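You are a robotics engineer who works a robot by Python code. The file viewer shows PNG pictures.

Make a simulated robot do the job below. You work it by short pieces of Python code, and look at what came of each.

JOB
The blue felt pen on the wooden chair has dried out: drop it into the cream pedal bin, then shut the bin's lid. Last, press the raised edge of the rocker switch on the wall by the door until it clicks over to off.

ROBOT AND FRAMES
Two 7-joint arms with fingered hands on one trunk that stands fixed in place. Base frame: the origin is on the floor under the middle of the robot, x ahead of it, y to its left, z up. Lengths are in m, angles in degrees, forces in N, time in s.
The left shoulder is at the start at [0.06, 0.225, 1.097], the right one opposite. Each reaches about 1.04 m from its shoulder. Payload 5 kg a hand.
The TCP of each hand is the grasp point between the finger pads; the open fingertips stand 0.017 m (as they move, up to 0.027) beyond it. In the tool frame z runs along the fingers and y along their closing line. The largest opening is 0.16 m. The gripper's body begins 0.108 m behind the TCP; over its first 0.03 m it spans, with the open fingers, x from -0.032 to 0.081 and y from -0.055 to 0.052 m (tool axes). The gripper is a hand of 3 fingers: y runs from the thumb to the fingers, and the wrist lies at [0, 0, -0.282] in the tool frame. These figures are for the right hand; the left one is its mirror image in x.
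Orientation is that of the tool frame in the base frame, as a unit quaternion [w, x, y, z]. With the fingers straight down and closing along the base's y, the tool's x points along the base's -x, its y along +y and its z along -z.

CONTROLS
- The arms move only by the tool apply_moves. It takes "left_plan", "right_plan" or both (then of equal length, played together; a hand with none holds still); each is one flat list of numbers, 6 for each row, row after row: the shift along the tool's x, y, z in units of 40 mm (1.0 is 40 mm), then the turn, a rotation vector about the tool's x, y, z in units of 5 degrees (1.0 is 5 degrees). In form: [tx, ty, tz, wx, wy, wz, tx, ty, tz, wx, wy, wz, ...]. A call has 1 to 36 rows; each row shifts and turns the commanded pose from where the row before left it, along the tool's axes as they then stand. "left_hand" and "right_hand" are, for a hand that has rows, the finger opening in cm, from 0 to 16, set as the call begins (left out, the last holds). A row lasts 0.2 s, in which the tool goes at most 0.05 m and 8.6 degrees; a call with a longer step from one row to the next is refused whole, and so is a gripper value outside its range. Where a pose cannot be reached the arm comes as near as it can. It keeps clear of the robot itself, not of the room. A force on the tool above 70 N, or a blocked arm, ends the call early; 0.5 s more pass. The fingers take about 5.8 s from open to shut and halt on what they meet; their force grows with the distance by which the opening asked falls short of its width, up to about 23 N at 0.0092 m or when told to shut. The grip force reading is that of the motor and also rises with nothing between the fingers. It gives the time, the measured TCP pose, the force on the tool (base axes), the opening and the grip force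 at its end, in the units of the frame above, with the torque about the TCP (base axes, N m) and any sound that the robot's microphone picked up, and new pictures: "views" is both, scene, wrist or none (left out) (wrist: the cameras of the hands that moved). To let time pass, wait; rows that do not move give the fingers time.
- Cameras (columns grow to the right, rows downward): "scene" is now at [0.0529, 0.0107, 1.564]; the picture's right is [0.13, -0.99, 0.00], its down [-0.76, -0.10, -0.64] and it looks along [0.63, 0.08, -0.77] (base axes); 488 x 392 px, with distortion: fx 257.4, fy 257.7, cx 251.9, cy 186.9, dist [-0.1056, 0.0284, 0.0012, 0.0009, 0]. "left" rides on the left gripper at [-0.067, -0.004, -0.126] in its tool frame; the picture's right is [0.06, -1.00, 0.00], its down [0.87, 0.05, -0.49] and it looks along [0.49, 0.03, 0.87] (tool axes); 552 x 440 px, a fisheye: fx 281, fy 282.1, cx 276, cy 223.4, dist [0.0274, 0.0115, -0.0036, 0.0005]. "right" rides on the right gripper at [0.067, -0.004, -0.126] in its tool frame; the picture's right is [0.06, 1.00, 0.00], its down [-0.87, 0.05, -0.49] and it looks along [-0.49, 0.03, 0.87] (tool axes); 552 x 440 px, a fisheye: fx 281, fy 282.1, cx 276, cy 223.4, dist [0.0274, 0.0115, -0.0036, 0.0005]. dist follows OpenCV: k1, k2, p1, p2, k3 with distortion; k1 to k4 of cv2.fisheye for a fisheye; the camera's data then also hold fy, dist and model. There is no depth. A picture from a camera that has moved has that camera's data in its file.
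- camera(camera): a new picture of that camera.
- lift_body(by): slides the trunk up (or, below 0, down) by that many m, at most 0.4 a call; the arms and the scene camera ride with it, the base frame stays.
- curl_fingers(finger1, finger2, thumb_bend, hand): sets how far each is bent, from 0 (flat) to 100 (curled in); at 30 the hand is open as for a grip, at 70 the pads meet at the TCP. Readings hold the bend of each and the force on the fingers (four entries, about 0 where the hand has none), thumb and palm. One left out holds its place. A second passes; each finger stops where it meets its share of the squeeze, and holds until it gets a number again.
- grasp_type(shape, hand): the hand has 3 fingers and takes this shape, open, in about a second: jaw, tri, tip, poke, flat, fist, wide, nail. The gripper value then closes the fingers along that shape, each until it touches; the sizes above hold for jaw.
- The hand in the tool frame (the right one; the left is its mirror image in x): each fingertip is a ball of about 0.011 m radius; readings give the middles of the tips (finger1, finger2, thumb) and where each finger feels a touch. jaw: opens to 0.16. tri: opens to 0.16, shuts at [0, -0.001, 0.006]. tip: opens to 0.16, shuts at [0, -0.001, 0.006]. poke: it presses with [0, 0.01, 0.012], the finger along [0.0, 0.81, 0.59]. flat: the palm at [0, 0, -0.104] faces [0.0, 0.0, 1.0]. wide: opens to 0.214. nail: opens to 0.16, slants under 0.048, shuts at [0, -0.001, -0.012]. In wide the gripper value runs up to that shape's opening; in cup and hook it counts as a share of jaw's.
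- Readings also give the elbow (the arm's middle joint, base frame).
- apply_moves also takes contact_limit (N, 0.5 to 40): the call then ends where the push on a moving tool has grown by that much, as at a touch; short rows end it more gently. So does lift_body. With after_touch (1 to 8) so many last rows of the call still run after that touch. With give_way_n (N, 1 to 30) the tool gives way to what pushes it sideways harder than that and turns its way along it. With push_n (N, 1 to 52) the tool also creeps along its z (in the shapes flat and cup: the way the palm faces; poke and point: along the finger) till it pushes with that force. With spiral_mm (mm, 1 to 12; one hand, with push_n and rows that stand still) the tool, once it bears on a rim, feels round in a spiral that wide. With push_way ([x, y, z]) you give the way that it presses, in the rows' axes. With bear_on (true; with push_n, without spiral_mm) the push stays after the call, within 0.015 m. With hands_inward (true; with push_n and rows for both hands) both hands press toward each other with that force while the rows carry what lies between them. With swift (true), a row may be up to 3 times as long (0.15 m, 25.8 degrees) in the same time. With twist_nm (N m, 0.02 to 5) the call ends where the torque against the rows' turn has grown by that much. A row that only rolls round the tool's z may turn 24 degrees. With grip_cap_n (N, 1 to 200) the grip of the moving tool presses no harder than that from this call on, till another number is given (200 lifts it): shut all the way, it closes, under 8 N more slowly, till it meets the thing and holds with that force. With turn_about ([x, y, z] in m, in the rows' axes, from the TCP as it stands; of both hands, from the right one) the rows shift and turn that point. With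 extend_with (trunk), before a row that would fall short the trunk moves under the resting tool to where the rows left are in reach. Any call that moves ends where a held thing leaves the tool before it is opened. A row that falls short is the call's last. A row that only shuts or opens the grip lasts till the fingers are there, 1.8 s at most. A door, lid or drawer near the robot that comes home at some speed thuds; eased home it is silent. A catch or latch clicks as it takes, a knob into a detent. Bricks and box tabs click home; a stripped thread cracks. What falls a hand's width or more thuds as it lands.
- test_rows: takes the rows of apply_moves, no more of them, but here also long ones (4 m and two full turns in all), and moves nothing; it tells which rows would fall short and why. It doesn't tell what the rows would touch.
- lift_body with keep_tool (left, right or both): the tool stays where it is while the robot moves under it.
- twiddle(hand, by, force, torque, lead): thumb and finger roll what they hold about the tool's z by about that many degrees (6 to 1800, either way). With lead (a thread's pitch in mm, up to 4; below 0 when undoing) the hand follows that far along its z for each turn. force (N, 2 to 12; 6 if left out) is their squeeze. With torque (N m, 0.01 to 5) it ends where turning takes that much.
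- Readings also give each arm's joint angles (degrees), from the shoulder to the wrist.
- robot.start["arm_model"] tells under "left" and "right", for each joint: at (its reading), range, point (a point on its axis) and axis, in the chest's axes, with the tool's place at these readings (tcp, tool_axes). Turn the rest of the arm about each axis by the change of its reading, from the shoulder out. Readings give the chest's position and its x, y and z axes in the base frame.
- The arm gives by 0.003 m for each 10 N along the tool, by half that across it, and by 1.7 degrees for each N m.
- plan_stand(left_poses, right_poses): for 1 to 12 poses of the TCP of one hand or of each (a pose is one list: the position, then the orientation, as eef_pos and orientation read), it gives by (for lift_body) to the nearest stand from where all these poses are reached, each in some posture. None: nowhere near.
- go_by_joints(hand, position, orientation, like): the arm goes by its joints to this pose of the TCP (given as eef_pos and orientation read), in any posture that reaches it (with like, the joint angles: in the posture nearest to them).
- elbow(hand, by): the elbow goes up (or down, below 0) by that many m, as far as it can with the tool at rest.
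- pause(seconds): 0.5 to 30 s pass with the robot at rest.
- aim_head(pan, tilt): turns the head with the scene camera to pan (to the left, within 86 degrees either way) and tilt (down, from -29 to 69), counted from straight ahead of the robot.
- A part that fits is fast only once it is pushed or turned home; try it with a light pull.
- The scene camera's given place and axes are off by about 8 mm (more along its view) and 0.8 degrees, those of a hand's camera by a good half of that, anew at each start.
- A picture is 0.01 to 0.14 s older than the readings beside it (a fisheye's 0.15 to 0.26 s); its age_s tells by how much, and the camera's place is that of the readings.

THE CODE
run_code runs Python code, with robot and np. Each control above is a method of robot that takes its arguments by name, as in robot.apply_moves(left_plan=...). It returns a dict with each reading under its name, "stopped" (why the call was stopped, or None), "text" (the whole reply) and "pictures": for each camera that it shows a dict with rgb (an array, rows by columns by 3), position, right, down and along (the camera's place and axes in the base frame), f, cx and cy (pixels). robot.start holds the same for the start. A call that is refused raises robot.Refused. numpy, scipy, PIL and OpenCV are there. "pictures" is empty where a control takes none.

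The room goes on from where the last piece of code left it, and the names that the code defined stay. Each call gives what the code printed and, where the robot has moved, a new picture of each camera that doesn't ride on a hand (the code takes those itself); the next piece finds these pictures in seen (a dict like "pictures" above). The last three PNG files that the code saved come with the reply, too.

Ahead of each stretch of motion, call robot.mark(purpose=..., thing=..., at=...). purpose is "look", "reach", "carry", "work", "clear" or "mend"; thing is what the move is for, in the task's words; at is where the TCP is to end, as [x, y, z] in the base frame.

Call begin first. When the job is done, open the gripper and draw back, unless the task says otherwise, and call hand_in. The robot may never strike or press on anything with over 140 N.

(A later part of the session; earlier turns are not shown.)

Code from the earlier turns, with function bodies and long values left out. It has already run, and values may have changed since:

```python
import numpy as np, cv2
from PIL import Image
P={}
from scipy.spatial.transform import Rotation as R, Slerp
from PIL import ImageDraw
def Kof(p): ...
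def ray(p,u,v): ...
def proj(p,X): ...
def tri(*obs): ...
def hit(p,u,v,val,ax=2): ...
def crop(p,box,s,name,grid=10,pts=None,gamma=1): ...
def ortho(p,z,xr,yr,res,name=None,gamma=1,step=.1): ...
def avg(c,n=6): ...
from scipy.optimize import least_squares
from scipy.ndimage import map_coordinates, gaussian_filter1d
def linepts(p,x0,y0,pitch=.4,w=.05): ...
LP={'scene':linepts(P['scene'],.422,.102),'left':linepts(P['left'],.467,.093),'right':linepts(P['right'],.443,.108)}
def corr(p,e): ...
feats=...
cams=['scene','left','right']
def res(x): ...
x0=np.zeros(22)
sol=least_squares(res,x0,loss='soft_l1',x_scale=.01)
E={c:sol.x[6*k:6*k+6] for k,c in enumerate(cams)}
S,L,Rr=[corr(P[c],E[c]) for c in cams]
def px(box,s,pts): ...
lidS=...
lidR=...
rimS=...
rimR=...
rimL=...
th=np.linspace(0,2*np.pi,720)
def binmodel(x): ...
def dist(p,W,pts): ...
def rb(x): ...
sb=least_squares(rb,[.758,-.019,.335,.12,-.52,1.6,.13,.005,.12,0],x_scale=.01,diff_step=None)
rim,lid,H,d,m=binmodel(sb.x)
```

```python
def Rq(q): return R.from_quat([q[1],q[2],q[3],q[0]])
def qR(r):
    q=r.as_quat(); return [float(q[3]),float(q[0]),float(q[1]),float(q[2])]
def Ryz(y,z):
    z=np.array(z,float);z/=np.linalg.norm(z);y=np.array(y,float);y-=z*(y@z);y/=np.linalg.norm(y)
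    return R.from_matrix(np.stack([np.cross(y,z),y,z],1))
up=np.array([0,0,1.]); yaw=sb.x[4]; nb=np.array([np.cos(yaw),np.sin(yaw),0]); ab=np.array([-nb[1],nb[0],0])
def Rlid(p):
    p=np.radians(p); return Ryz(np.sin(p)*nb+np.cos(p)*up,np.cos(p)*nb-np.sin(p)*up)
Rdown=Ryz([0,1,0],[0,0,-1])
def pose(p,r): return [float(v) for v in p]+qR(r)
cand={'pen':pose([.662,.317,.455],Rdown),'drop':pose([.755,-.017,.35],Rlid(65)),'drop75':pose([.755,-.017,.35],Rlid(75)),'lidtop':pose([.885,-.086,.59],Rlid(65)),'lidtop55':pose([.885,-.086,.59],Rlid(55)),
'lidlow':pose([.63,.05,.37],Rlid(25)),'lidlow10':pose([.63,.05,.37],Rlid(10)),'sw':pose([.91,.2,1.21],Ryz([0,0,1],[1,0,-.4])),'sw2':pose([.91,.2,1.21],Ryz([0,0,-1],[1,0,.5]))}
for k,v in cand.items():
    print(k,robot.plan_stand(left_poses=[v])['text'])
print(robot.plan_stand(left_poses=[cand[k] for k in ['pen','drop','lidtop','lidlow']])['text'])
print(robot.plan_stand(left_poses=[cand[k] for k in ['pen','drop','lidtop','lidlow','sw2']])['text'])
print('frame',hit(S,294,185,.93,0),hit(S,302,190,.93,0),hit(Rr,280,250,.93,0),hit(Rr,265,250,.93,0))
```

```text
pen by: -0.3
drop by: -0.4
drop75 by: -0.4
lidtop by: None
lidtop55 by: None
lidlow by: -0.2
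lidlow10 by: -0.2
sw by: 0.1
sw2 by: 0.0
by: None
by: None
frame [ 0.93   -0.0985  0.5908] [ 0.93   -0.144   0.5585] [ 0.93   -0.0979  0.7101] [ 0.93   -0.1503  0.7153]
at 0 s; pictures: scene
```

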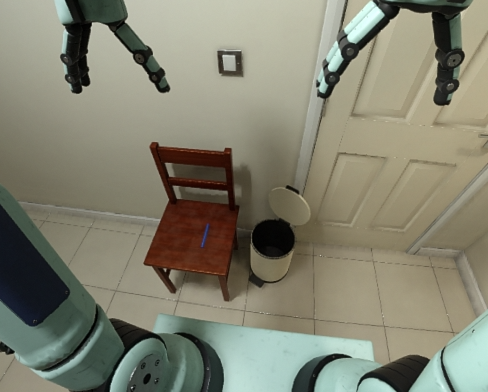

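```python
AM=robot.start['arm_model']
def fk(h,q,cz,pts=False):
    m=AM[h];T=np.eye(4);Ps=[]
    for i in range(7):
        a=np.array(m['axis'][i]);a=a/np.linalg.norm(a);p=np.array(m['point'][i])
        Ps.append(T[:3,:3]@p+T[:3,3]+[0,0,cz])
        Rm=R.from_rotvec(a*np.radians(q[i]-m['at'][i])).as_matrix()
        J=np.eye(4);J[:3,:3]=Rm;J[:3,3]=p-Rm@p;T=T@J
    pos=T[:3,:3]@np.array(m['tcp'])+T[:3,3]+[0,0,cz];rot=T[:3,:3]@np.array(m['tool_axes']).T
    return (pos,R.from_matrix(rot),np.array(Ps)) if pts else (pos,R.from_matrix(rot))
def ik(h,p,r,cz,q0):
    lo,hi=np.array(AM[h]['range']).T;q0=np.clip(q0,lo+1,hi-1)
    def f(q):
        pp,rr=fk(h,q,cz);return np.r_[(pp-p)*1000,np.degrees((rr*r.inv()).as_rotvec())*3,(q-q0)*.01]
    s=least_squares(f,q0,bounds=(lo,hi),max_nfev=60);return s.x,np.linalg.norm(s.fun[:6])
for h in ['left','right']:
    q=np.array(AM[h]['at']);best=0
    for e in range(2,60,2):
        q[3]=e;_,_,Ps=fk(h,q,0,True);best=max(best,np.linalg.norm(Ps[5]-Ps[1]))
    print(h,'wrist reach',best)
for p in [50,45,40,35,30,20]:
    v=pose([.885,-.086,.59],Rlid(p))
    w=np.array(v[:3])-Rlid(p).apply([0,0,.282])
    print(p,w,np.linalg.norm((w-[.06,.225,0])[:2]),np.linalg.norm((w-[.06,-.225,0])[:2]),robot.plan_stand(left_poses=[v])['text'],robot.plan_stand(right_poses=[v])['text'])
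for p in [65,60,55]:
    v=pose([.885,-.086,.59],Rlid(p));print(p,robot.plan_stand(right_poses=[v])['text'])
```

```text
left wrist reach 0.7590014094983831
right wrist reach 0.7590601030491234
50 [ 0.7245 -0.0018  0.806 ] 0.7021151993756343 0.7009562629559343 by: -0.2 by: -0.2
45 [0.7084 0.0066 0.7894] 0.6841978100375564 0.6885366579263782 by: -0.3 by: -0.3
40 [0.6937 0.0143 0.7713] 0.6677900060435049 0.6773827165927622 by: -0.3 by: -0.3
35 [0.6804 0.0213 0.7517] 0.6530144581303144 0.6675269543381828 by: -0.3 by: -0.3
30 [0.6687 0.0274 0.731 ] 0.6399811505987008 0.6589884763852041 by: -0.3 by: -0.3
20 [0.6503 0.0371 0.6864] 0.6195135540390541 0.6458878522713752 by: -0.4 by: -0.4
65 by: None
60 by: None
55 by: -0.2
at 0 s; pictures: scene
```

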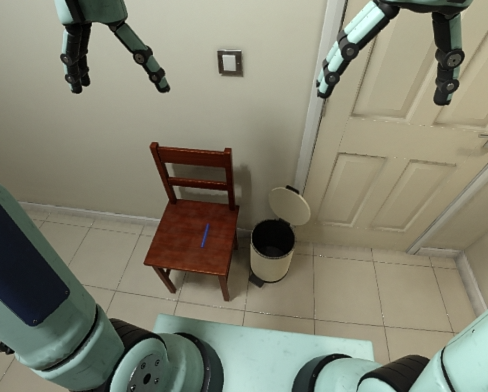

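```python
def simpath(h,wps,cz,q,n=6,show=True):
    p0,r0=fk(h,q,cz)
    for name,p,r in wps:
        sl=Slerp([0,1],R.concatenate([r0,r]));worst=0
        for t in np.linspace(0,1,n+1)[1:]:
            q,e=ik(h,p0+(np.array(p)-p0)*t,sl(t),cz,q);worst=max(worst,e)
        p0,r0=np.array(p),r
        Ps=fk(h,q,cz,True)[2]
        if show: print(name,q.round(0),round(worst,1),'elbow',Ps[3].round(2),'wrist',Ps[5].round(2))
    return q
for cz in [.80,.72]:
    print(cz)
    simpath('left',[('above',[.662,.317,.58],Rdown),('pen',[.662,.317,.455],Rdown),('up',[.662,.317,.53],Rdown),('overbin',[.72,0,.5],Rlid(65)),('drop',[.755,-.017,.36],Rlid(60)),('out',[.78,-.03,.65],Rlid(55)),('lid',[.885,-.086,.59],Rlid(55)),('lidmid',[.71,.005,.53],Rlid(40)),('low',[.63,.05,.37],Rlid(20))],cz,np.array(AM['left']['at']))
```

```text
0.8
above [  6.  42.   0.  84. -42.  63.  82.] 0.0 elbow [0.36 0.35 1.04] wrist [0.66 0.32 0.86]
pen [  9.  53.  -1.  84. -42.  49.  88.] 0.0 elbow [0.4  0.35 0.98] wrist [0.66 0.32 0.74]
up [  8.  46.  -0.  85. -42.  57.  85.] 0.0 elbow [0.38 0.35 1.02] wrist [0.66 0.32 0.81]
overbin [ -7.  58.  12.  92. -74.  27.  34.] 0.0 elbow [0.42 0.24 0.99] wrist [0.61 0.06 0.76]
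drop [ -10.   76.   -0.   80. -100.   10.   71.] 0.0 elbow [0.45 0.18 0.88] wrist [0.63 0.05 0.6 ]
out [ -5.  51.  22.  85. -72.  34.  25.] 0.0 elbow [0.39 0.26 1.02] wrist [0.64 0.05 0.88]
lid [ -9.  75.  26.  48. -68.  46.   3.] 0.0 elbow [0.45 0.18 0.89] wrist [ 0.74 -0.01  0.82]
lidmid [  19.   62.   37.  113. -163.   44.   91.] 0.0 elbow [0.42 0.37 0.92] wrist [0.52 0.11 0.71]
low [  77.  118.   62.  111. -164.   28.   14.] 34.6 elbow [0.17 0.46 0.49] wrist [0.43 0.22 0.48]
0.72
above [  4.  37.   1.  81. -44.  74.  77.] 0.0 elbow [0.33 0.35 0.99] wrist [0.66 0.32 0.86]
pen [  8.  46.   1.  85. -43.  58.  85.] 0.0 elbow [0.37 0.35 0.94] wrist [0.66 0.32 0.74]
up [  6.  40.   1.  84. -43.  67.  80.] 0.0 elbow [0.35 0.35 0.97] wrist [0.66 0.32 0.81]
overbin [ -5.  51.  18.  92. -69.  36.  24.] 0.0 elbow [0.39 0.26 0.94] wrist [0.61 0.06 0.76]
drop [ -9.  67.   5.  85. -84.  16.  50.] 0.0 elbow [0.44 0.21 0.86] wrist [0.63 0.05 0.6 ]
out [ -6.  47.  26.  81. -65.  43.  14.] 0.0 elbow [0.37 0.26 0.97] wrist [0.64 0.05 0.88]
lid [-12.  70.  26.  44. -64.  54.  -4.] 0.0 elbow [0.44 0.17 0.85] wrist [ 0.74 -0.01  0.82]
lidmid [  14.   50.   35.  115. -151.   37.   92.] 0.0 elbow [0.38 0.36 0.92] wrist [0.52 0.11 0.71]
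low [  77.  118.   69.  121. -164.   41.   10.] 32.0 elbow [0.18 0.47 0.42] wrist [0.43 0.22 0.47]
at 0 s; pictures: none, as the robot has not moved
```

```python
from scipy.interpolate import CubicSpline, PchipInterpolator
from scipy.spatial.transform import RotationSpline
st=dict(robot.start)
def upd(r,show=True,h='left'):
    st.update({k:v for k,v in r.items()})
    if show:
        print('stopped:',r.get('stopped'),'| t',r.get('clock'))
        for k in ['eef_pos','orientation','ft_force','finger_gap','grip_force','finger forces','fingertips','joint angles','elbow']: print('  ',k,r.get(h+'_'+k))
        ex=[k for k in r if k not in robot.start]
        for k in ex: print('  *',k,r[k])
        print('   chest',r.get('chest position'))
    return r
def cur(h='left'): return np.array(st[h+'_eef_pos']),Rq(st[h+'_orientation'])
def rows_of(poses,start=None):
    p,r=start or cur();out=[]
    for p2,r2 in poses:
        out+=list(r.inv().apply(np.array(p2)-p)/.04)+list(np.degrees((r.inv()*r2).as_rotvec())/5);p,r=np.array(p2),r2
    return [float(v) for v in out]
def path(wps,step=.04,rstep=7,nmin=3,start=None,ramp=3):
    p0,r0=start or cur();ps=np.array([p0]+[w[0] for w in wps],float);rs=R.concatenate([r0]+[w[1] for w in wps])
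    seg=[max(np.linalg.norm(ps[i+1]-ps[i])/step,np.degrees((rs[i].inv()*rs[i+1]).magnitude())/rstep,1e-3) for i in range(len(wps))]
    t=np.r_[0,np.cumsum(seg)];cs=PchipInterpolator(t,ps);sl=RotationSpline(t,rs) if False else Slerp(t,rs)
    tt=np.linspace(0,t[-1],400);pp=cs(tt);rr=sl(tt)
    ds=np.maximum(np.linalg.norm(np.diff(pp,axis=0),axis=1)/step,np.degrees((rr[:-1].inv()*rr[1:]).magnitude())/rstep)+1e-9;s=np.r_[0,np.cumsum(ds)]
    n=nmin
    while True:
        k=np.arange(n);w=np.minimum(1,np.minimum(k+1,n-k)/ramp)
        if w.sum()>=s[-1]: break
        n+=1
    ti=np.clip(np.interp(np.cumsum(w)/w.sum()*s[-1],s,tt),0,t[-1])
    return [(cs(x),sl(x)) for x in ti]
def pic(c,n=4): return corr(avg(c,n),E[c])
def save(p,name,s=2,pts=None,gamma=1):
    crop(p,(0,0,p['rgb'].shape[1],p['rgb'].shape[0]),s,name,grid=50,pts=pts,gamma=gamma)
robot.mark(purpose='reach',thing='blue felt pen',at=[.662,.317,.457])
upd(robot.lift_body(by=-.35))
upd(robot.grasp_type(shape='nail',hand='left'))
pl=path([([.662,.317,.53],Rdown)],step=.03)
print(len(pl),robot.test_rows(left_plan=rows_of(pl))['text'])
S1=pic('scene');R1=pic('right');L1=pic('left')
save(S1,'a.png');save(R1,'b.png')
```

```text
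stopped: None | t 4.9
   eef_pos [0.4907, 0.3337, 0.9867]
   orientation [0.0, -0.001, 1.0, 0.0]
   ft_force [0.1, 0.1, 0.1]
   finger_gap 0.1601
   grip_force 0.0
   finger forces [0.1, 0.0, 0.0, 0.1, 0.0, 0.0]
   fingertips [[-0.0152, 0.0909, 0.0066], [0.0149, 0.0914, 0.0058], [0.0001, -0.0922, 0.0049]]
   joint angles [-10.4, 10.3, -0.4, 63.1, -74.9, 140.1, 39.5]
   elbow [0.1675, 0.3399, 1.1189]
   chest [0.0008, -0.0001, 0.7475]
stopped: None | t 5.8
   eef_pos [0.4906, 0.3337, 0.9866]
   orientation [0.0, -0.001, 1.0, 0.0]
   ft_force [-0.1, 0.8, -0.9]
   finger_gap 0.1601
   grip_force 0.1
   finger forces [0.1, 0.0, 0.1, 0.0, 0.1, 0.0]
   fingertips [[-0.0152, 0.0909, 0.0066], [0.0149, 0.0914, 0.0058], [0.0001, -0.0922, 0.0049]]
   joint angles [-10.4, 10.3, -0.4, 63.1, -74.8, 140.0, 39.6]
   elbow [0.1675, 0.3399, 1.1189]
   chest [0.0008, -0.0001, 0.7474]
19 every row is in reach
left fingertips at the last pose, as now bent (base frame): [[0.678, 0.407, 0.523], [0.648, 0.408, 0.523], [0.662, 0.225, 0.524]]
at 6 s; pictures: scene, a.png, b.png
```

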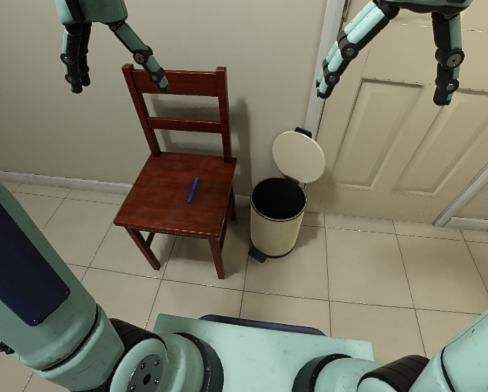

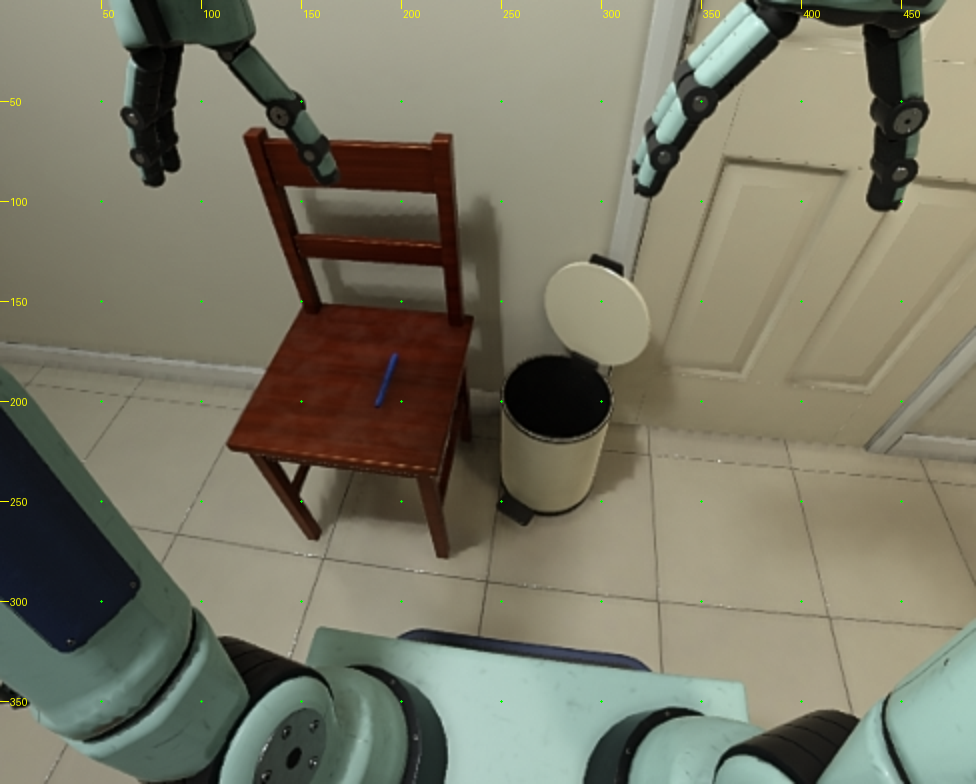

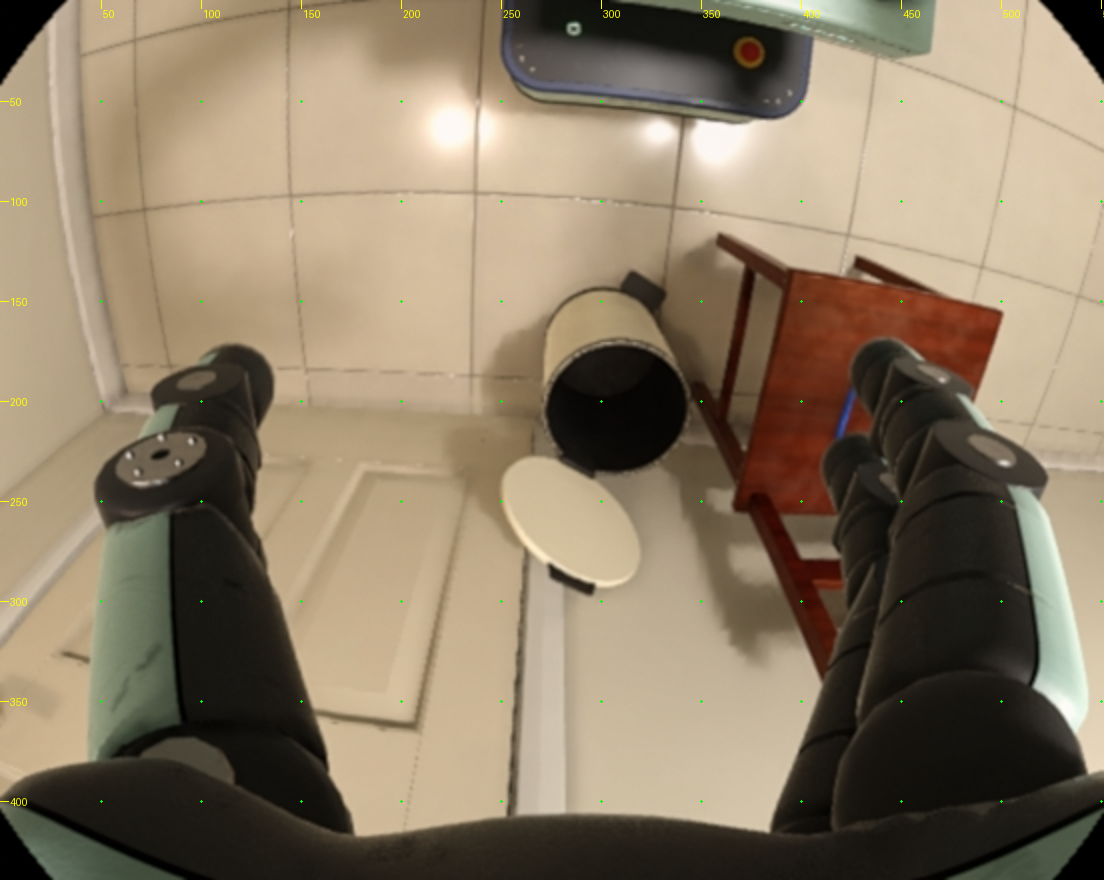

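```python
print(hit(S1,197.3,176.7,.46),hit(S1,188.3,202.7,.46))
pl=path([([.662,.317,.51],Rdown)],step=.027)
upd(robot.apply_moves(left_plan=rows_of(pl),left_hand=2.4))
L2=pic('left');S2=pic('scene')
p,r=cur();tips=p+r.apply(st['left_fingertips']);print(tips)
save(L2,'a.png',pts=proj(L2,np.r_[tips,[[.7303,.3177,.462],[.5946,.317,.462]]]))
crop(S1,(240,115,335,230),9,'b.png');crop(R1,(240,160,355,305),7,'c.png')
```

```text
[0.7281 0.3158 0.46  ] [0.5948 0.3146 0.46  ]
stopped: None | t 10.4
   eef_pos [0.6615, 0.3165, 0.5085]
   orientation [-0.001, -0.001, 1.0, 0.0]
   ft_force [-0.3, 0.3, 0.0]
   finger_gap 0.0248
   grip_force 0.0
   finger forces [0.0, 0.1, 0.1, 0.1, 0.0, 0.0]
   fingertips [[-0.0145, 0.0226, -0.0125], [0.0147, 0.023, -0.0123], [0.0003, -0.024, -0.0128]]
   joint angles [5.8, 43.8, -1.5, 84.9, -40.6, 60.2, 82.4]
   elbow [0.3632, 0.3453, 0.9795]
  * left joints allow a turn about the tool's z of [260.0, -200.0]
   chest [0.0007, -0.0001, 0.7475]
[[0.676  0.3391 0.521 ]
 [0.6468 0.3395 0.5208]
 [0.6613 0.2925 0.5213]]
at 10 s; pictures: scene, a.png, b.png, c.png
```

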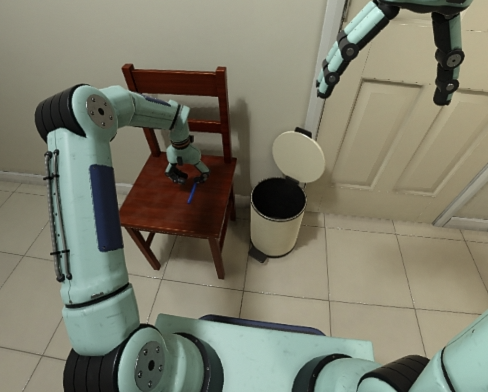

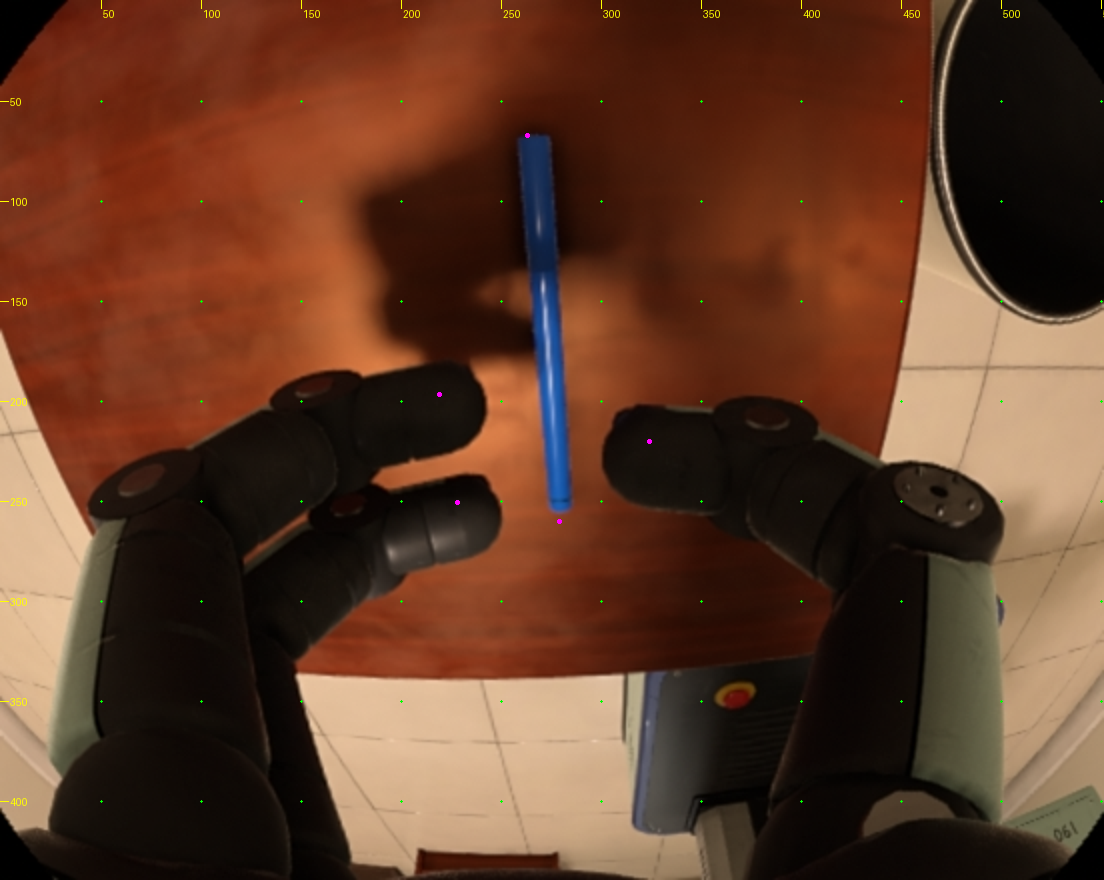

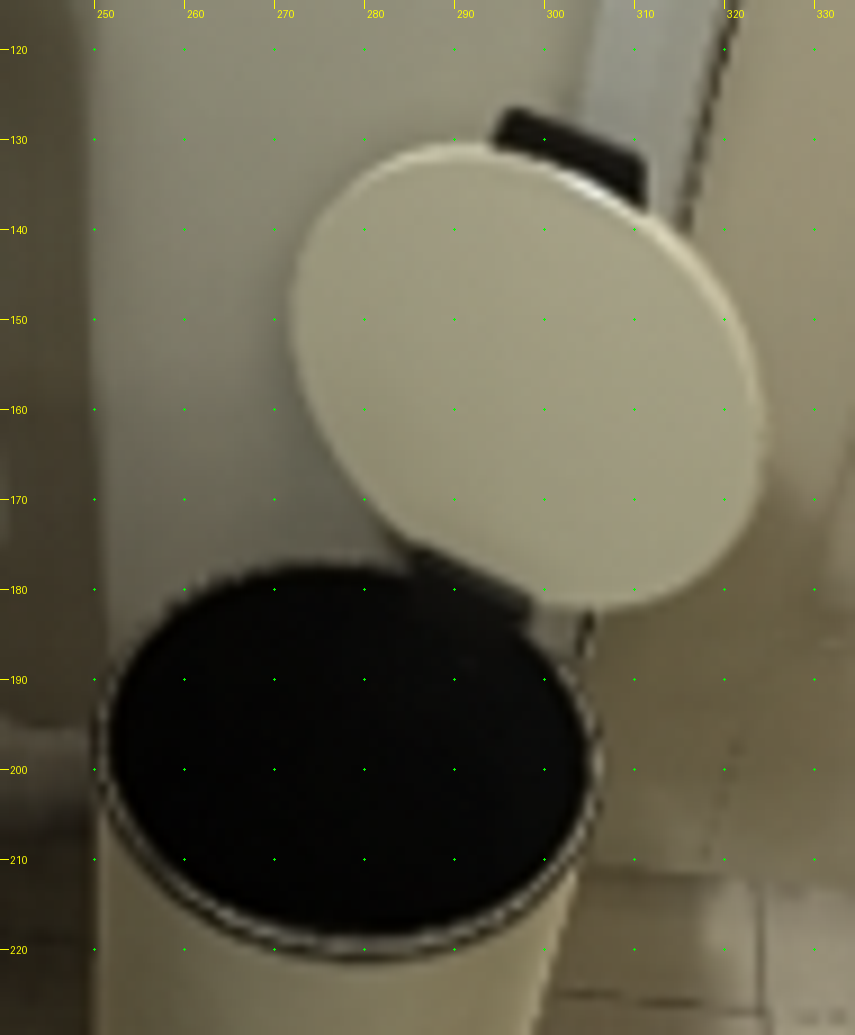

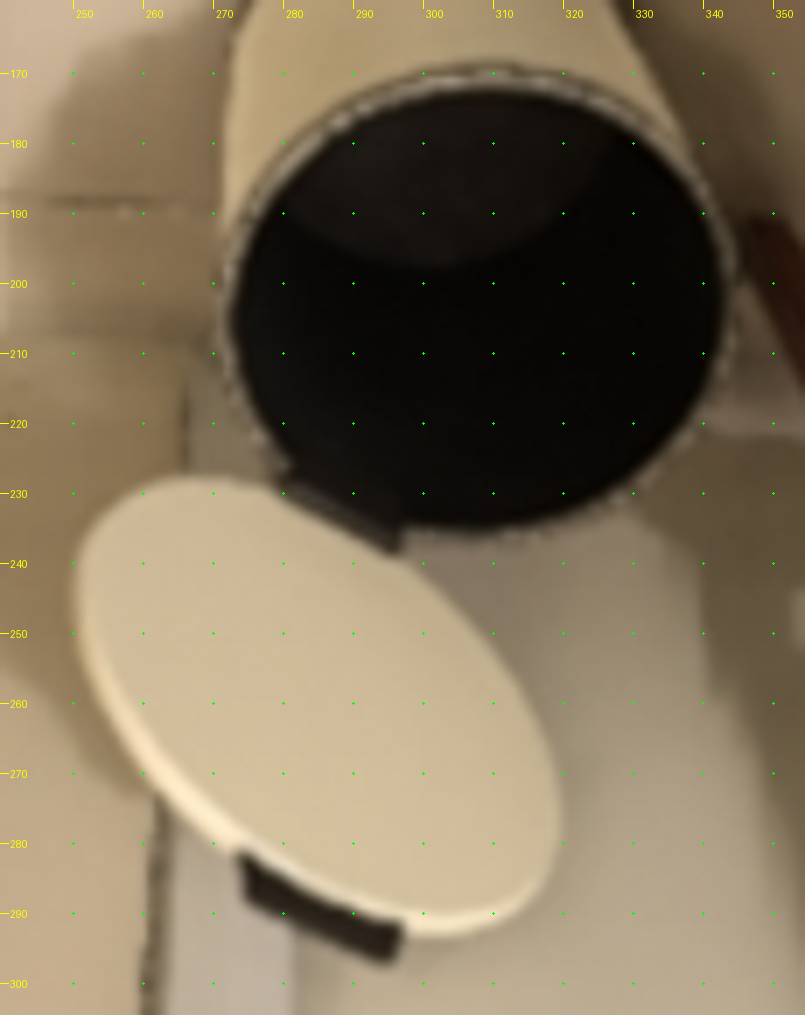

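```python
a=hit(L2,266.5,67.5,.458);b=hit(L2,279.7,253,.458);print(a,b,np.linalg.norm(hit(L2,260,100,.458)-hit(L2,276,100,.458)))
c=(a+b)/2
robot.mark(purpose='reach',thing='blue felt pen',at=[.664,float(c[1]),.452])
upd(robot.apply_moves(left_plan=rows_of(path([([.664,c[1]+.0003,.456],Rdown)],step=.01)),contact_limit=3))
upd(robot.apply_moves(left_plan=[0]*6*4,push_n=3))
L3=pic('left');save(L3,'a.png')
```

```text
[0.7302 0.3161 0.458 ] [0.5985 0.3164 0.458 ] 0.009661123668955208
stopped: None | t 13.0
   eef_pos [0.6649, 0.3171, 0.456]
   orientation [-0.001, -0.001, 1.0, 0.0]
   ft_force [0.2, 0.2, -0.7]
   finger_gap 0.0249
   grip_force 0.0
   finger forces [0.0, 0.1, 0.1, 0.1, 0.1, 0.0]
   fingertips [[-0.0145, 0.0226, -0.0125], [0.0147, 0.023, -0.0123], [0.0003, -0.024, -0.0128]]
   joint angles [7.9, 48.7, -0.8, 84.5, -41.4, 54.8, 85.6]
   elbow [0.3816, 0.3524, 0.9521]
  * left joints allow a turn about the tool's z of [270.0, -190.0]
   chest [0.0008, -0.0001, 0.748]
stopped: None | t 14.1
   eef_pos [0.6647, 0.3167, 0.4514]
   orientation [0.0, -0.001, 1.0, 0.0]
   ft_force [-1.3, 0.3, -0.2]
   finger_gap 0.0249
   grip_force 0.0
   finger forces [0.0, 0.1, 0.0, 0.0, 0.0, 0.0]
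   fingertips [[-0.0145, 0.0226, -0.0125], [0.0147, 0.023, -0.0123], [0.0003, -0.024, -0.0128]]
   joint angles [8.0, 49.1, -0.9, 84.5, -41.3, 54.3, 85.8]
   elbow [0.3865, 0.349, 0.9513]
  * left_mean force [0.01, -0.01, 0.08]
  * right_mean force [-0.02, 0.09, -0.1]
  * left joints allow a turn about the tool's z of [270.0, -180.0]
   chest [0.0008, -0.0001, 0.748]
at 14 s; pictures: scene, a.png
```

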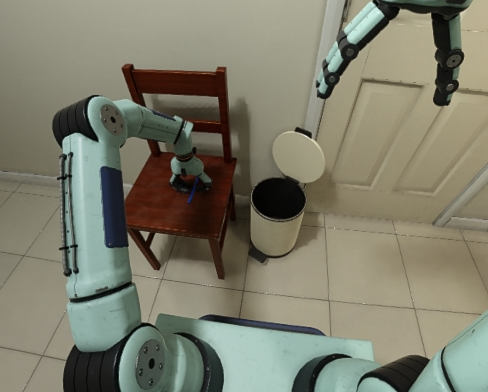

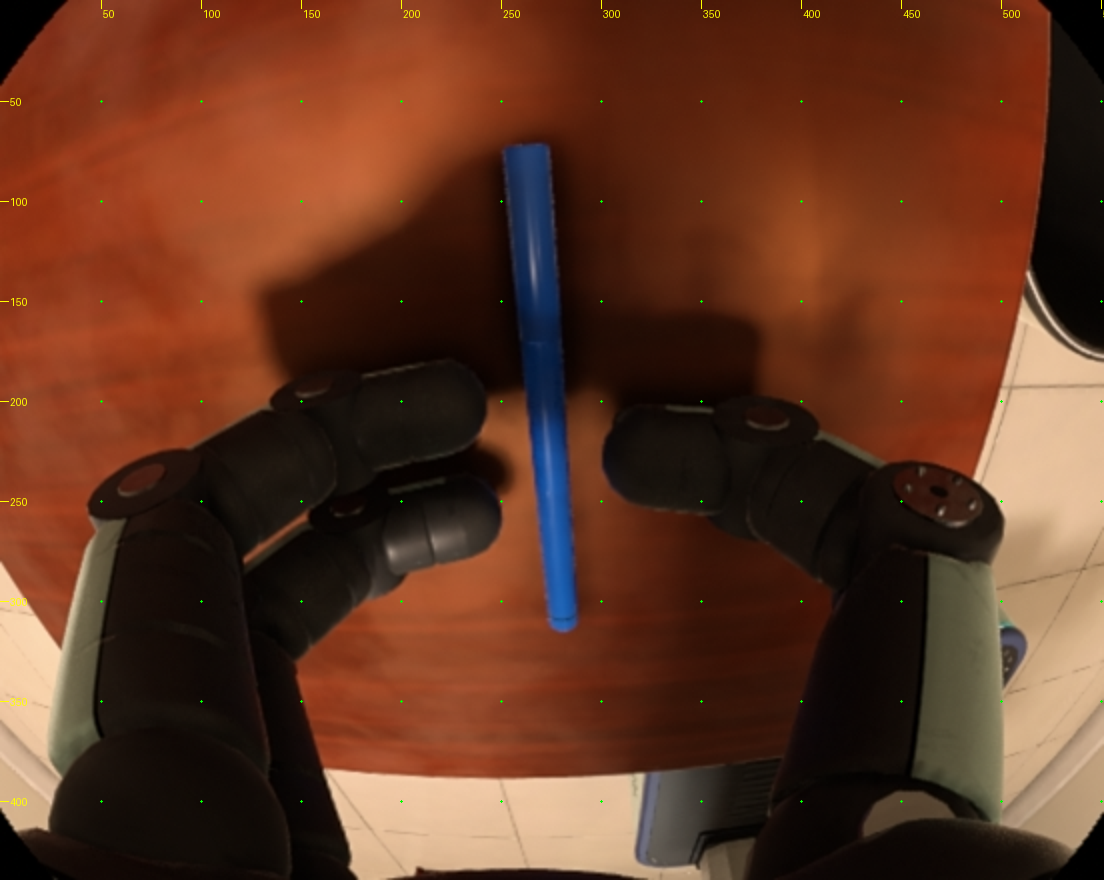

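```python
print(tri((L2,279.7,250),(L3,281,310)))
r=upd(robot.apply_moves(left_plan=[0]*6*6,push_n=3));print(r['text'])
```

```text
(array([0.6029, 0.3155, 0.4603]), [0.0007, 0.0007])
stopped: None | t 15.6
   eef_pos [0.6656, 0.3159, 0.4479]
   orientation [0.001, 0.002, 1.0, -0.001]
   ft_force [-0.5, 0.0, 3.7]
   finger_gap 0.0249
   grip_force 0.1
   finger forces [1.1, 1.4, 0.0, 0.1, 0.9, 0.1]
   fingertips [[-0.0145, 0.0226, -0.0125], [0.0147, 0.023, -0.0123], [0.0003, -0.024, -0.0128]]
   joint angles [8.1, 49.5, -0.9, 84.4, -41.2, 53.8, 85.7]
   elbow [0.3878, 0.3518, 0.9484]
  * left_mean force [-0.29, -0.19, 1.79]
  * left_touch [[-0.0135, 0.0188, -0.0021], [0.0168, 0.0195, -0.0019], [0.0005, -0.0239, -0.0017]]
  * right_mean force [-0.22, -0.17, -0.11]
  * left joints allow a turn about the tool's z of [270.0, -180.0]
   chest [0.0007, -0.0001, 0.748]
clock: 15.6
left_eef_pos: [0.6656, 0.3159, 0.4479]
left_orientation: [0.001, 0.002, 1.0, -0.001]
left_ft_force: [-0.5, 0.0, 3.7]
left_mean force: [-0.29, -0.19, 1.79]
left_wrist_torque: [0.03, 0.03, 0.01]
left_finger_gap: 0.0249
left_grip_force: 0.1
left_shape: nail
left_bend: [70.0, 70.0, 55.0]
left_finger forces: [1.1, 1.4, 0.0, 0.1, 0.9, 0.1]
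left_fingertips: [[-0.0145, 0.0226, -0.0125], [0.0147, 0.023, -0.0123], [0.0003, -0.024, -0.0128]]
left_touch: [[-0.0135, 0.0188, -0.0021], [0.0168, 0.0195, -0.0019], [0.0005, -0.0239, -0.0017]]
left_joint angles: [8.1, 49.5, -0.9, 84.4, -41.2, 53.8, 85.7]
left_elbow: [0.3878, 0.3518, 0.9484]
right_eef_pos: [0.4267, -0.1429, 1.0397]
right_orientation: [0.0, 0.0, 1.0, 0.0]
right_ft_force: [0.8, -0.2, -0.3]
right_mean force: [-0.22, -0.17, -0.11]
right_wrist_torque: [0.0, 0.0, 0.03]
right_finger_gap: 0.1598
right_grip_force: 0.0
right_shape: jaw
right_bend: [30.0, 30.0, 30.0]
right_finger forces: [0.0, 0.0, 0.0, 0.1, 0.0, 0.0]
right_fingertips: [[0.0155, 0.0893, 0.007], [-0.0154, 0.0897, 0.0067], [0.0007, -0.0913, 0.005]]
right_joint angles: [-20.8, 13.2, 21.9, 62.9, -92.8, 160.3, -126.1]
right_elbow: [0.1729, -0.3006, 1.1312]
left joints allow a turn about the tool's z of: [270.0, -180.0]
trunk travel left (down, up): [-0.135, 0.455]
chest position: [0.0007, -0.0001, 0.748]
chest axes: [[1.0, 0.0, 0.0001], [0.0, 1.0, 0.0], [-0.0001, 0.0, 1.0]]
head pan, tilt: [7.3, 50.2]
at 16 s; pictures: scene
```

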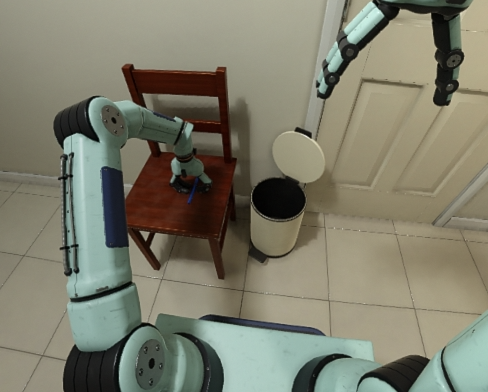

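```python
r=upd(robot.apply_moves(left_plan=[0]*6*6,left_hand=0,grip_cap_n=5,push_n=3))
L4=pic('left');save(L4,'a.png')
```

```text
stopped: None | t 18.0
   eef_pos [0.6651, 0.3161, 0.4479]
   orientation [0.001, 0.001, 1.0, 0.0]
   ft_force [-0.1, 0.0, 3.3]
   finger_gap 0.0036
   grip_force 5.1
   finger forces [1.9, 2.7, 0.1, 0.0, 3.9, 0.0]
   fingertips [[-0.0153, 0.011, -0.0124], [0.0148, 0.0109, -0.0123], [0.0003, -0.0153, -0.0133]]
   joint angles [8.1, 49.4, -0.9, 84.5, -41.2, 53.8, 85.7]
   elbow [0.3907, 0.3497, 0.9497]
  * left_mean force [0.24, 0.22, 2.91]
  * left_touch [[-0.0154, 0.0031, -0.0068], [0.0151, 0.0046, -0.0059], [-0.0005, -0.0059, -0.008]]
  * right_mean force [-0.19, -0.06, -0.2]
  * left joints allow a turn about the tool's z of [270.0, -180.0]
   chest [0.0007, -0.0001, 0.748]
at 18 s; pictures: scene, a.png
```

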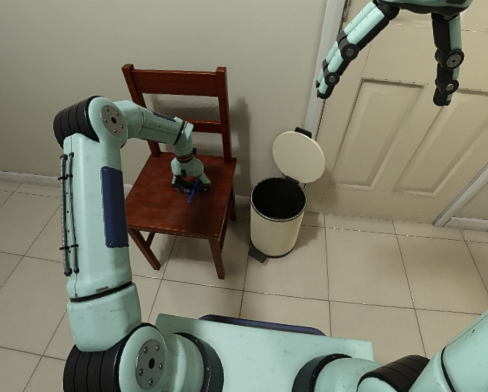

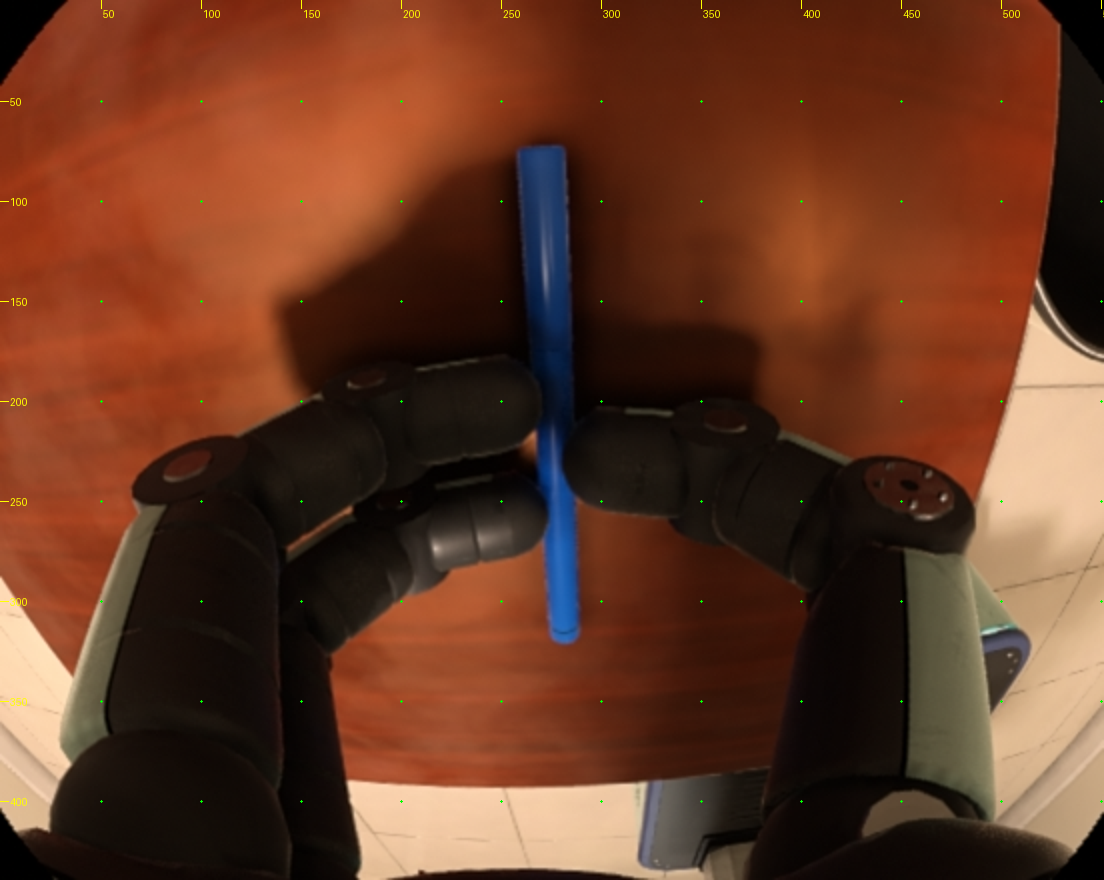

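```python
robot.mark(purpose='carry',thing='blue felt pen',at=[.752,-.016,.35])
r=upd(robot.apply_moves(left_plan=[0,0,-.2,0,0,0]*5))
L5=pic('left');save(L5,'a.png')
```

```text
stopped: None | t 19.4
   eef_pos [0.6651, 0.3169, 0.4851]
   orientation [0.002, 0.001, 1.0, 0.0]
   ft_force [0.4, 0.2, -0.1]
   finger_gap 0.0018
   grip_force 4.8
   finger forces [2.2, 1.6, 0.1, 0.0, 3.7, 0.1]
   fingertips [[-0.0147, 0.0103, -0.0116], [0.0147, 0.0097, -0.0113], [0.0002, -0.0135, -0.0122]]
   joint angles [6.9, 46.2, -0.9, 84.5, -41.0, 57.6, 83.6]
   elbow [0.3762, 0.3478, 0.9709]
  * left_touch [[-0.0136, 0.0023, -0.0048], [0.018, 0.0018, -0.0052], [-0.001, -0.0057, -0.005]]
  * left joints allow a turn about the tool's z of [270.0, -200.0]
   chest [0.0007, -0.0001, 0.748]
at 19 s; pictures: scene, a.png
```

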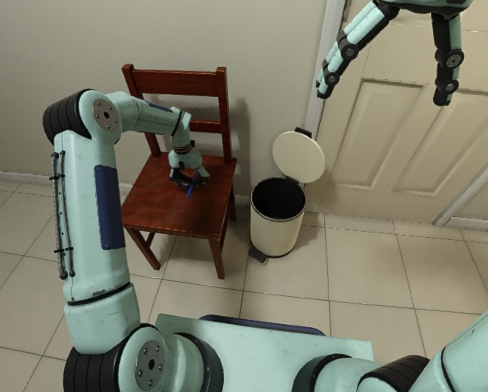

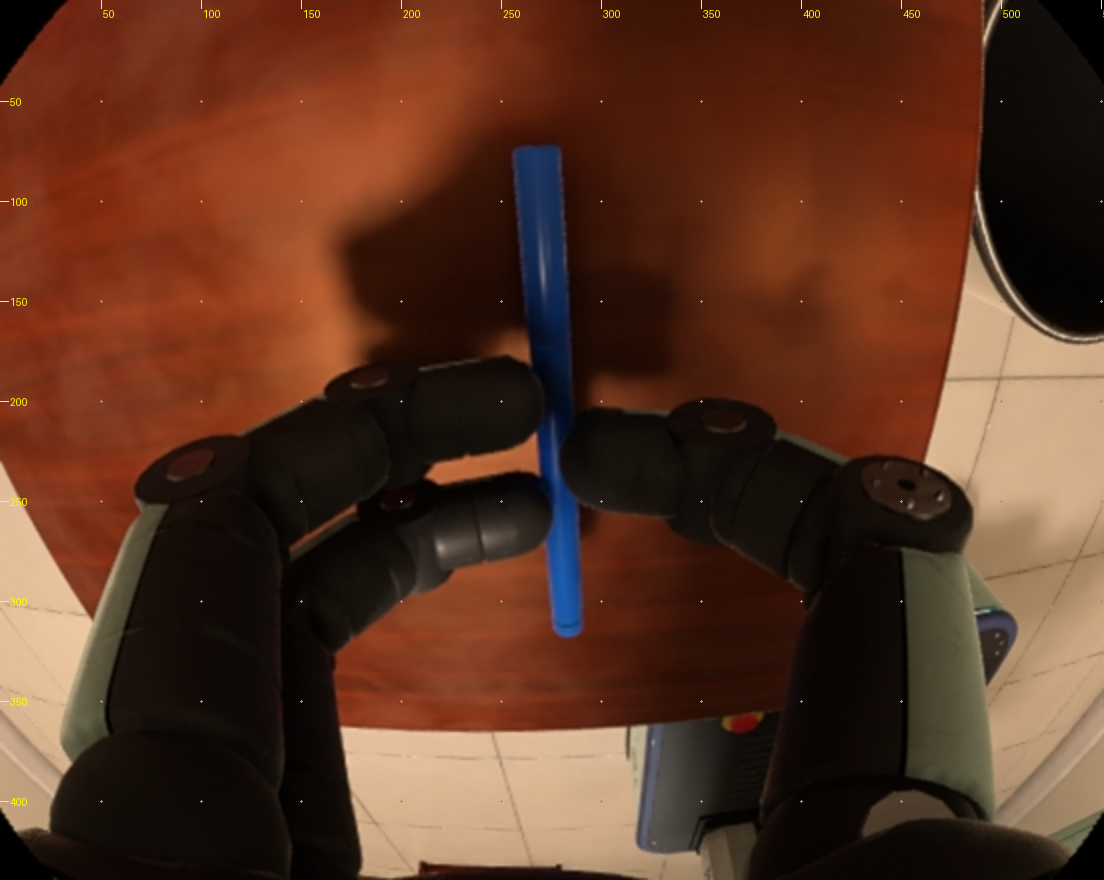

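```python
p0,r0=cur();Rd=Rlid(70);sl=Slerp([0,1],R.concatenate([r0,Rd]))
wps=[([.68,.21,.52],sl(.35)),([.735,.015,.47],sl(.87)),([.754,-.017,.335],Rd)]
pl=path(wps,step=.028,rstep=7)
print(len(pl),robot.test_rows(left_plan=rows_of(pl))['text'])
q=simpath('left',[(str(i),*w) for i,w in enumerate(pl)][1::2],.748,np.array(st['left_joint angles']),n=1)
L5b=pic('left');print(np.abs(L5b['rgb'].astype(int)-L5['rgb']).mean())
rim,lid,H,d,m=binmodel(sb.x)
save(L2,'a.png',pts=proj(L2,rim[::10]))
```

```text
22 every row is in reach
left fingertips at the last pose, as now bent (base frame): [[0.751, -0.034, 0.352], [0.765, -0.007, 0.352], [0.737, -0.01, 0.344]]
1 [  6.  45.  -0.  86. -43.  56.  81.] 0.0 elbow [0.37 0.34 0.98] wrist [0.66 0.3  0.78]
3 [  3.  44.   2.  89. -46.  55.  75.] 0.0 elbow [0.36 0.33 0.99] wrist [0.65 0.26 0.79]
5 [  1.  43.   4.  91. -50.  52.  69.] 0.0 elbow [0.36 0.32 1.  ] wrist [0.64 0.22 0.8 ]
7 [ -2.  44.   6.  92. -53.  50.  63.] 0.0 elbow [0.37 0.3  1.  ] wrist [0.64 0.18 0.8 ]
9 [ -4.  47.   8.  91. -56.  48.  57.] 0.0 elbow [0.38 0.28 0.99] wrist [0.64 0.14 0.79]
11 [ -6.  51.  10.  89. -59.  46.  49.] 0.0 elbow [0.39 0.26 0.97] wrist [0.64 0.09 0.78]
13 [ -7.  56.  12.  85. -62.  44.  40.] 0.0 elbow [0.41 0.24 0.95] wrist [0.65 0.06 0.76]
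15 [ -7.  60.  14.  82. -64.  42.  29.] 0.0 elbow [0.42 0.23 0.93] wrist [0.65 0.04 0.73]
17 [ -6.  66.  14.  78. -67.  39.  25.] 0.0 elbow [0.44 0.22 0.89] wrist [0.66 0.03 0.68]
19 [ -5.  72.  14.  74. -68.  35.  22.] 0.0 elbow [0.45 0.21 0.84] wrist [0.67 0.03 0.63]
21 [ -5.  76.  13.  72. -69.  33.  20.] 0.0 elbow [0.46 0.21 0.82] wrist [0.67 0.03 0.6 ]
0.5553016578831796
at 19 s; pictures: scene, a.png
```

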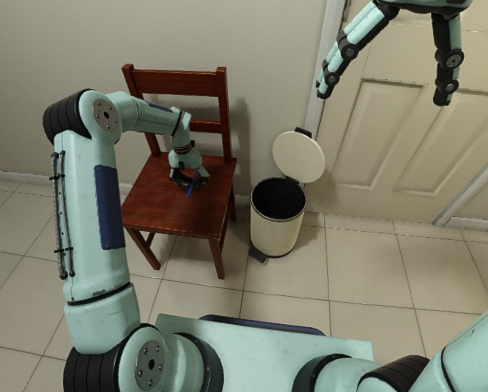

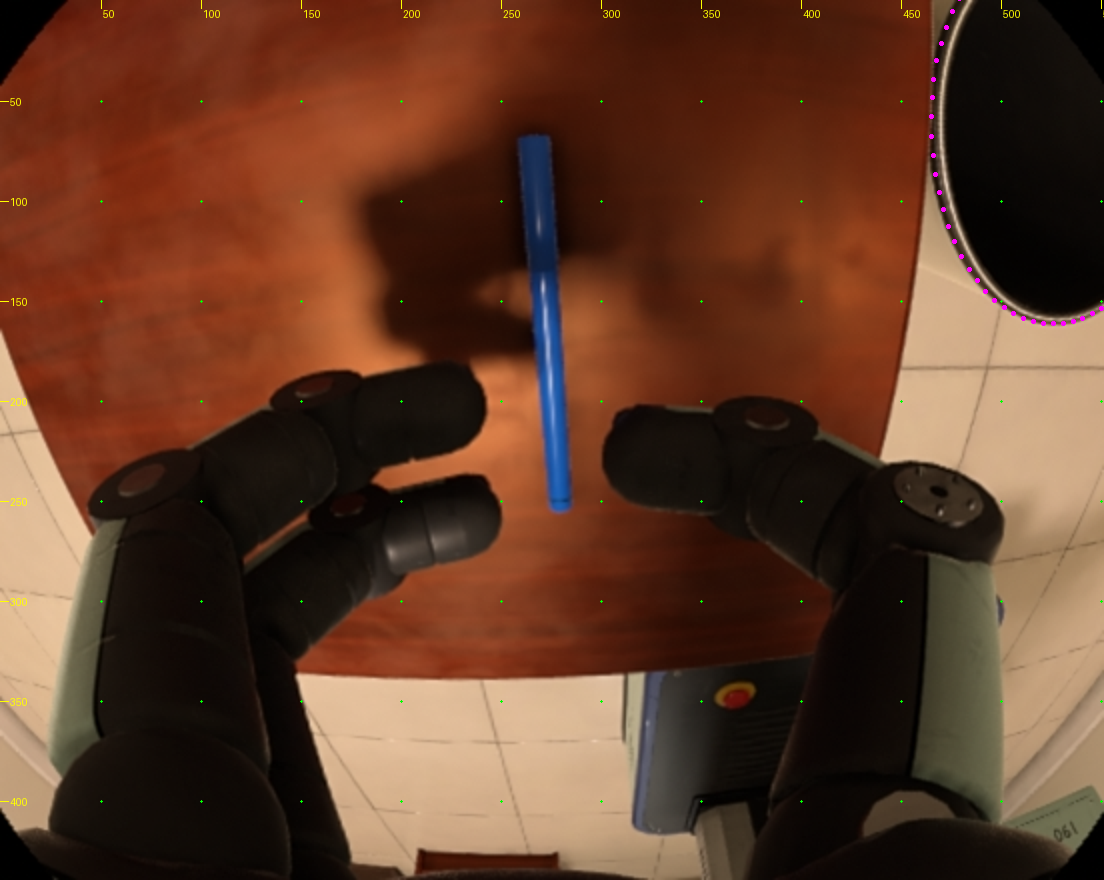

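```python
robot.mark(purpose='carry',thing='blue felt pen',at=[.754,-.017,.335])
r=upd(robot.apply_moves(left_plan=rows_of(pl)))
L6=pic('left');save(L6,'a.png',pts=proj(L6,np.r_[rim[::10],lid[::10]]))
```

```text
stopped: None | t 24.2
   eef_pos [0.7521, -0.0174, 0.3369]
   orientation [0.151, 0.843, 0.508, 0.089]
   ft_force [0.7, 0.6, -0.4]
   finger_gap 0.0018
   grip_force 5.4
   finger forces [2.0, 1.5, 0.0, 0.0, 3.9, 0.0]
   fingertips [[-0.0147, 0.0103, -0.0116], [0.0147, 0.0097, -0.0113], [0.0002, -0.0135, -0.0122]]
   joint angles [-4.5, 75.5, 13.8, 72.5, -69.8, 33.0, 21.0]
   elbow [0.4568, 0.2096, 0.8261]
  * left_touch [[-0.0132, 0.0024, -0.0044], [0.0158, 0.0026, -0.0046], [-0.001, -0.0066, -0.0049]]
  * left joints allow a turn about the tool's z of [190.0, -240.0]
   chest [-0.0004, -0.0003, 0.7483]
at 24 s; pictures: scene, a.png
```

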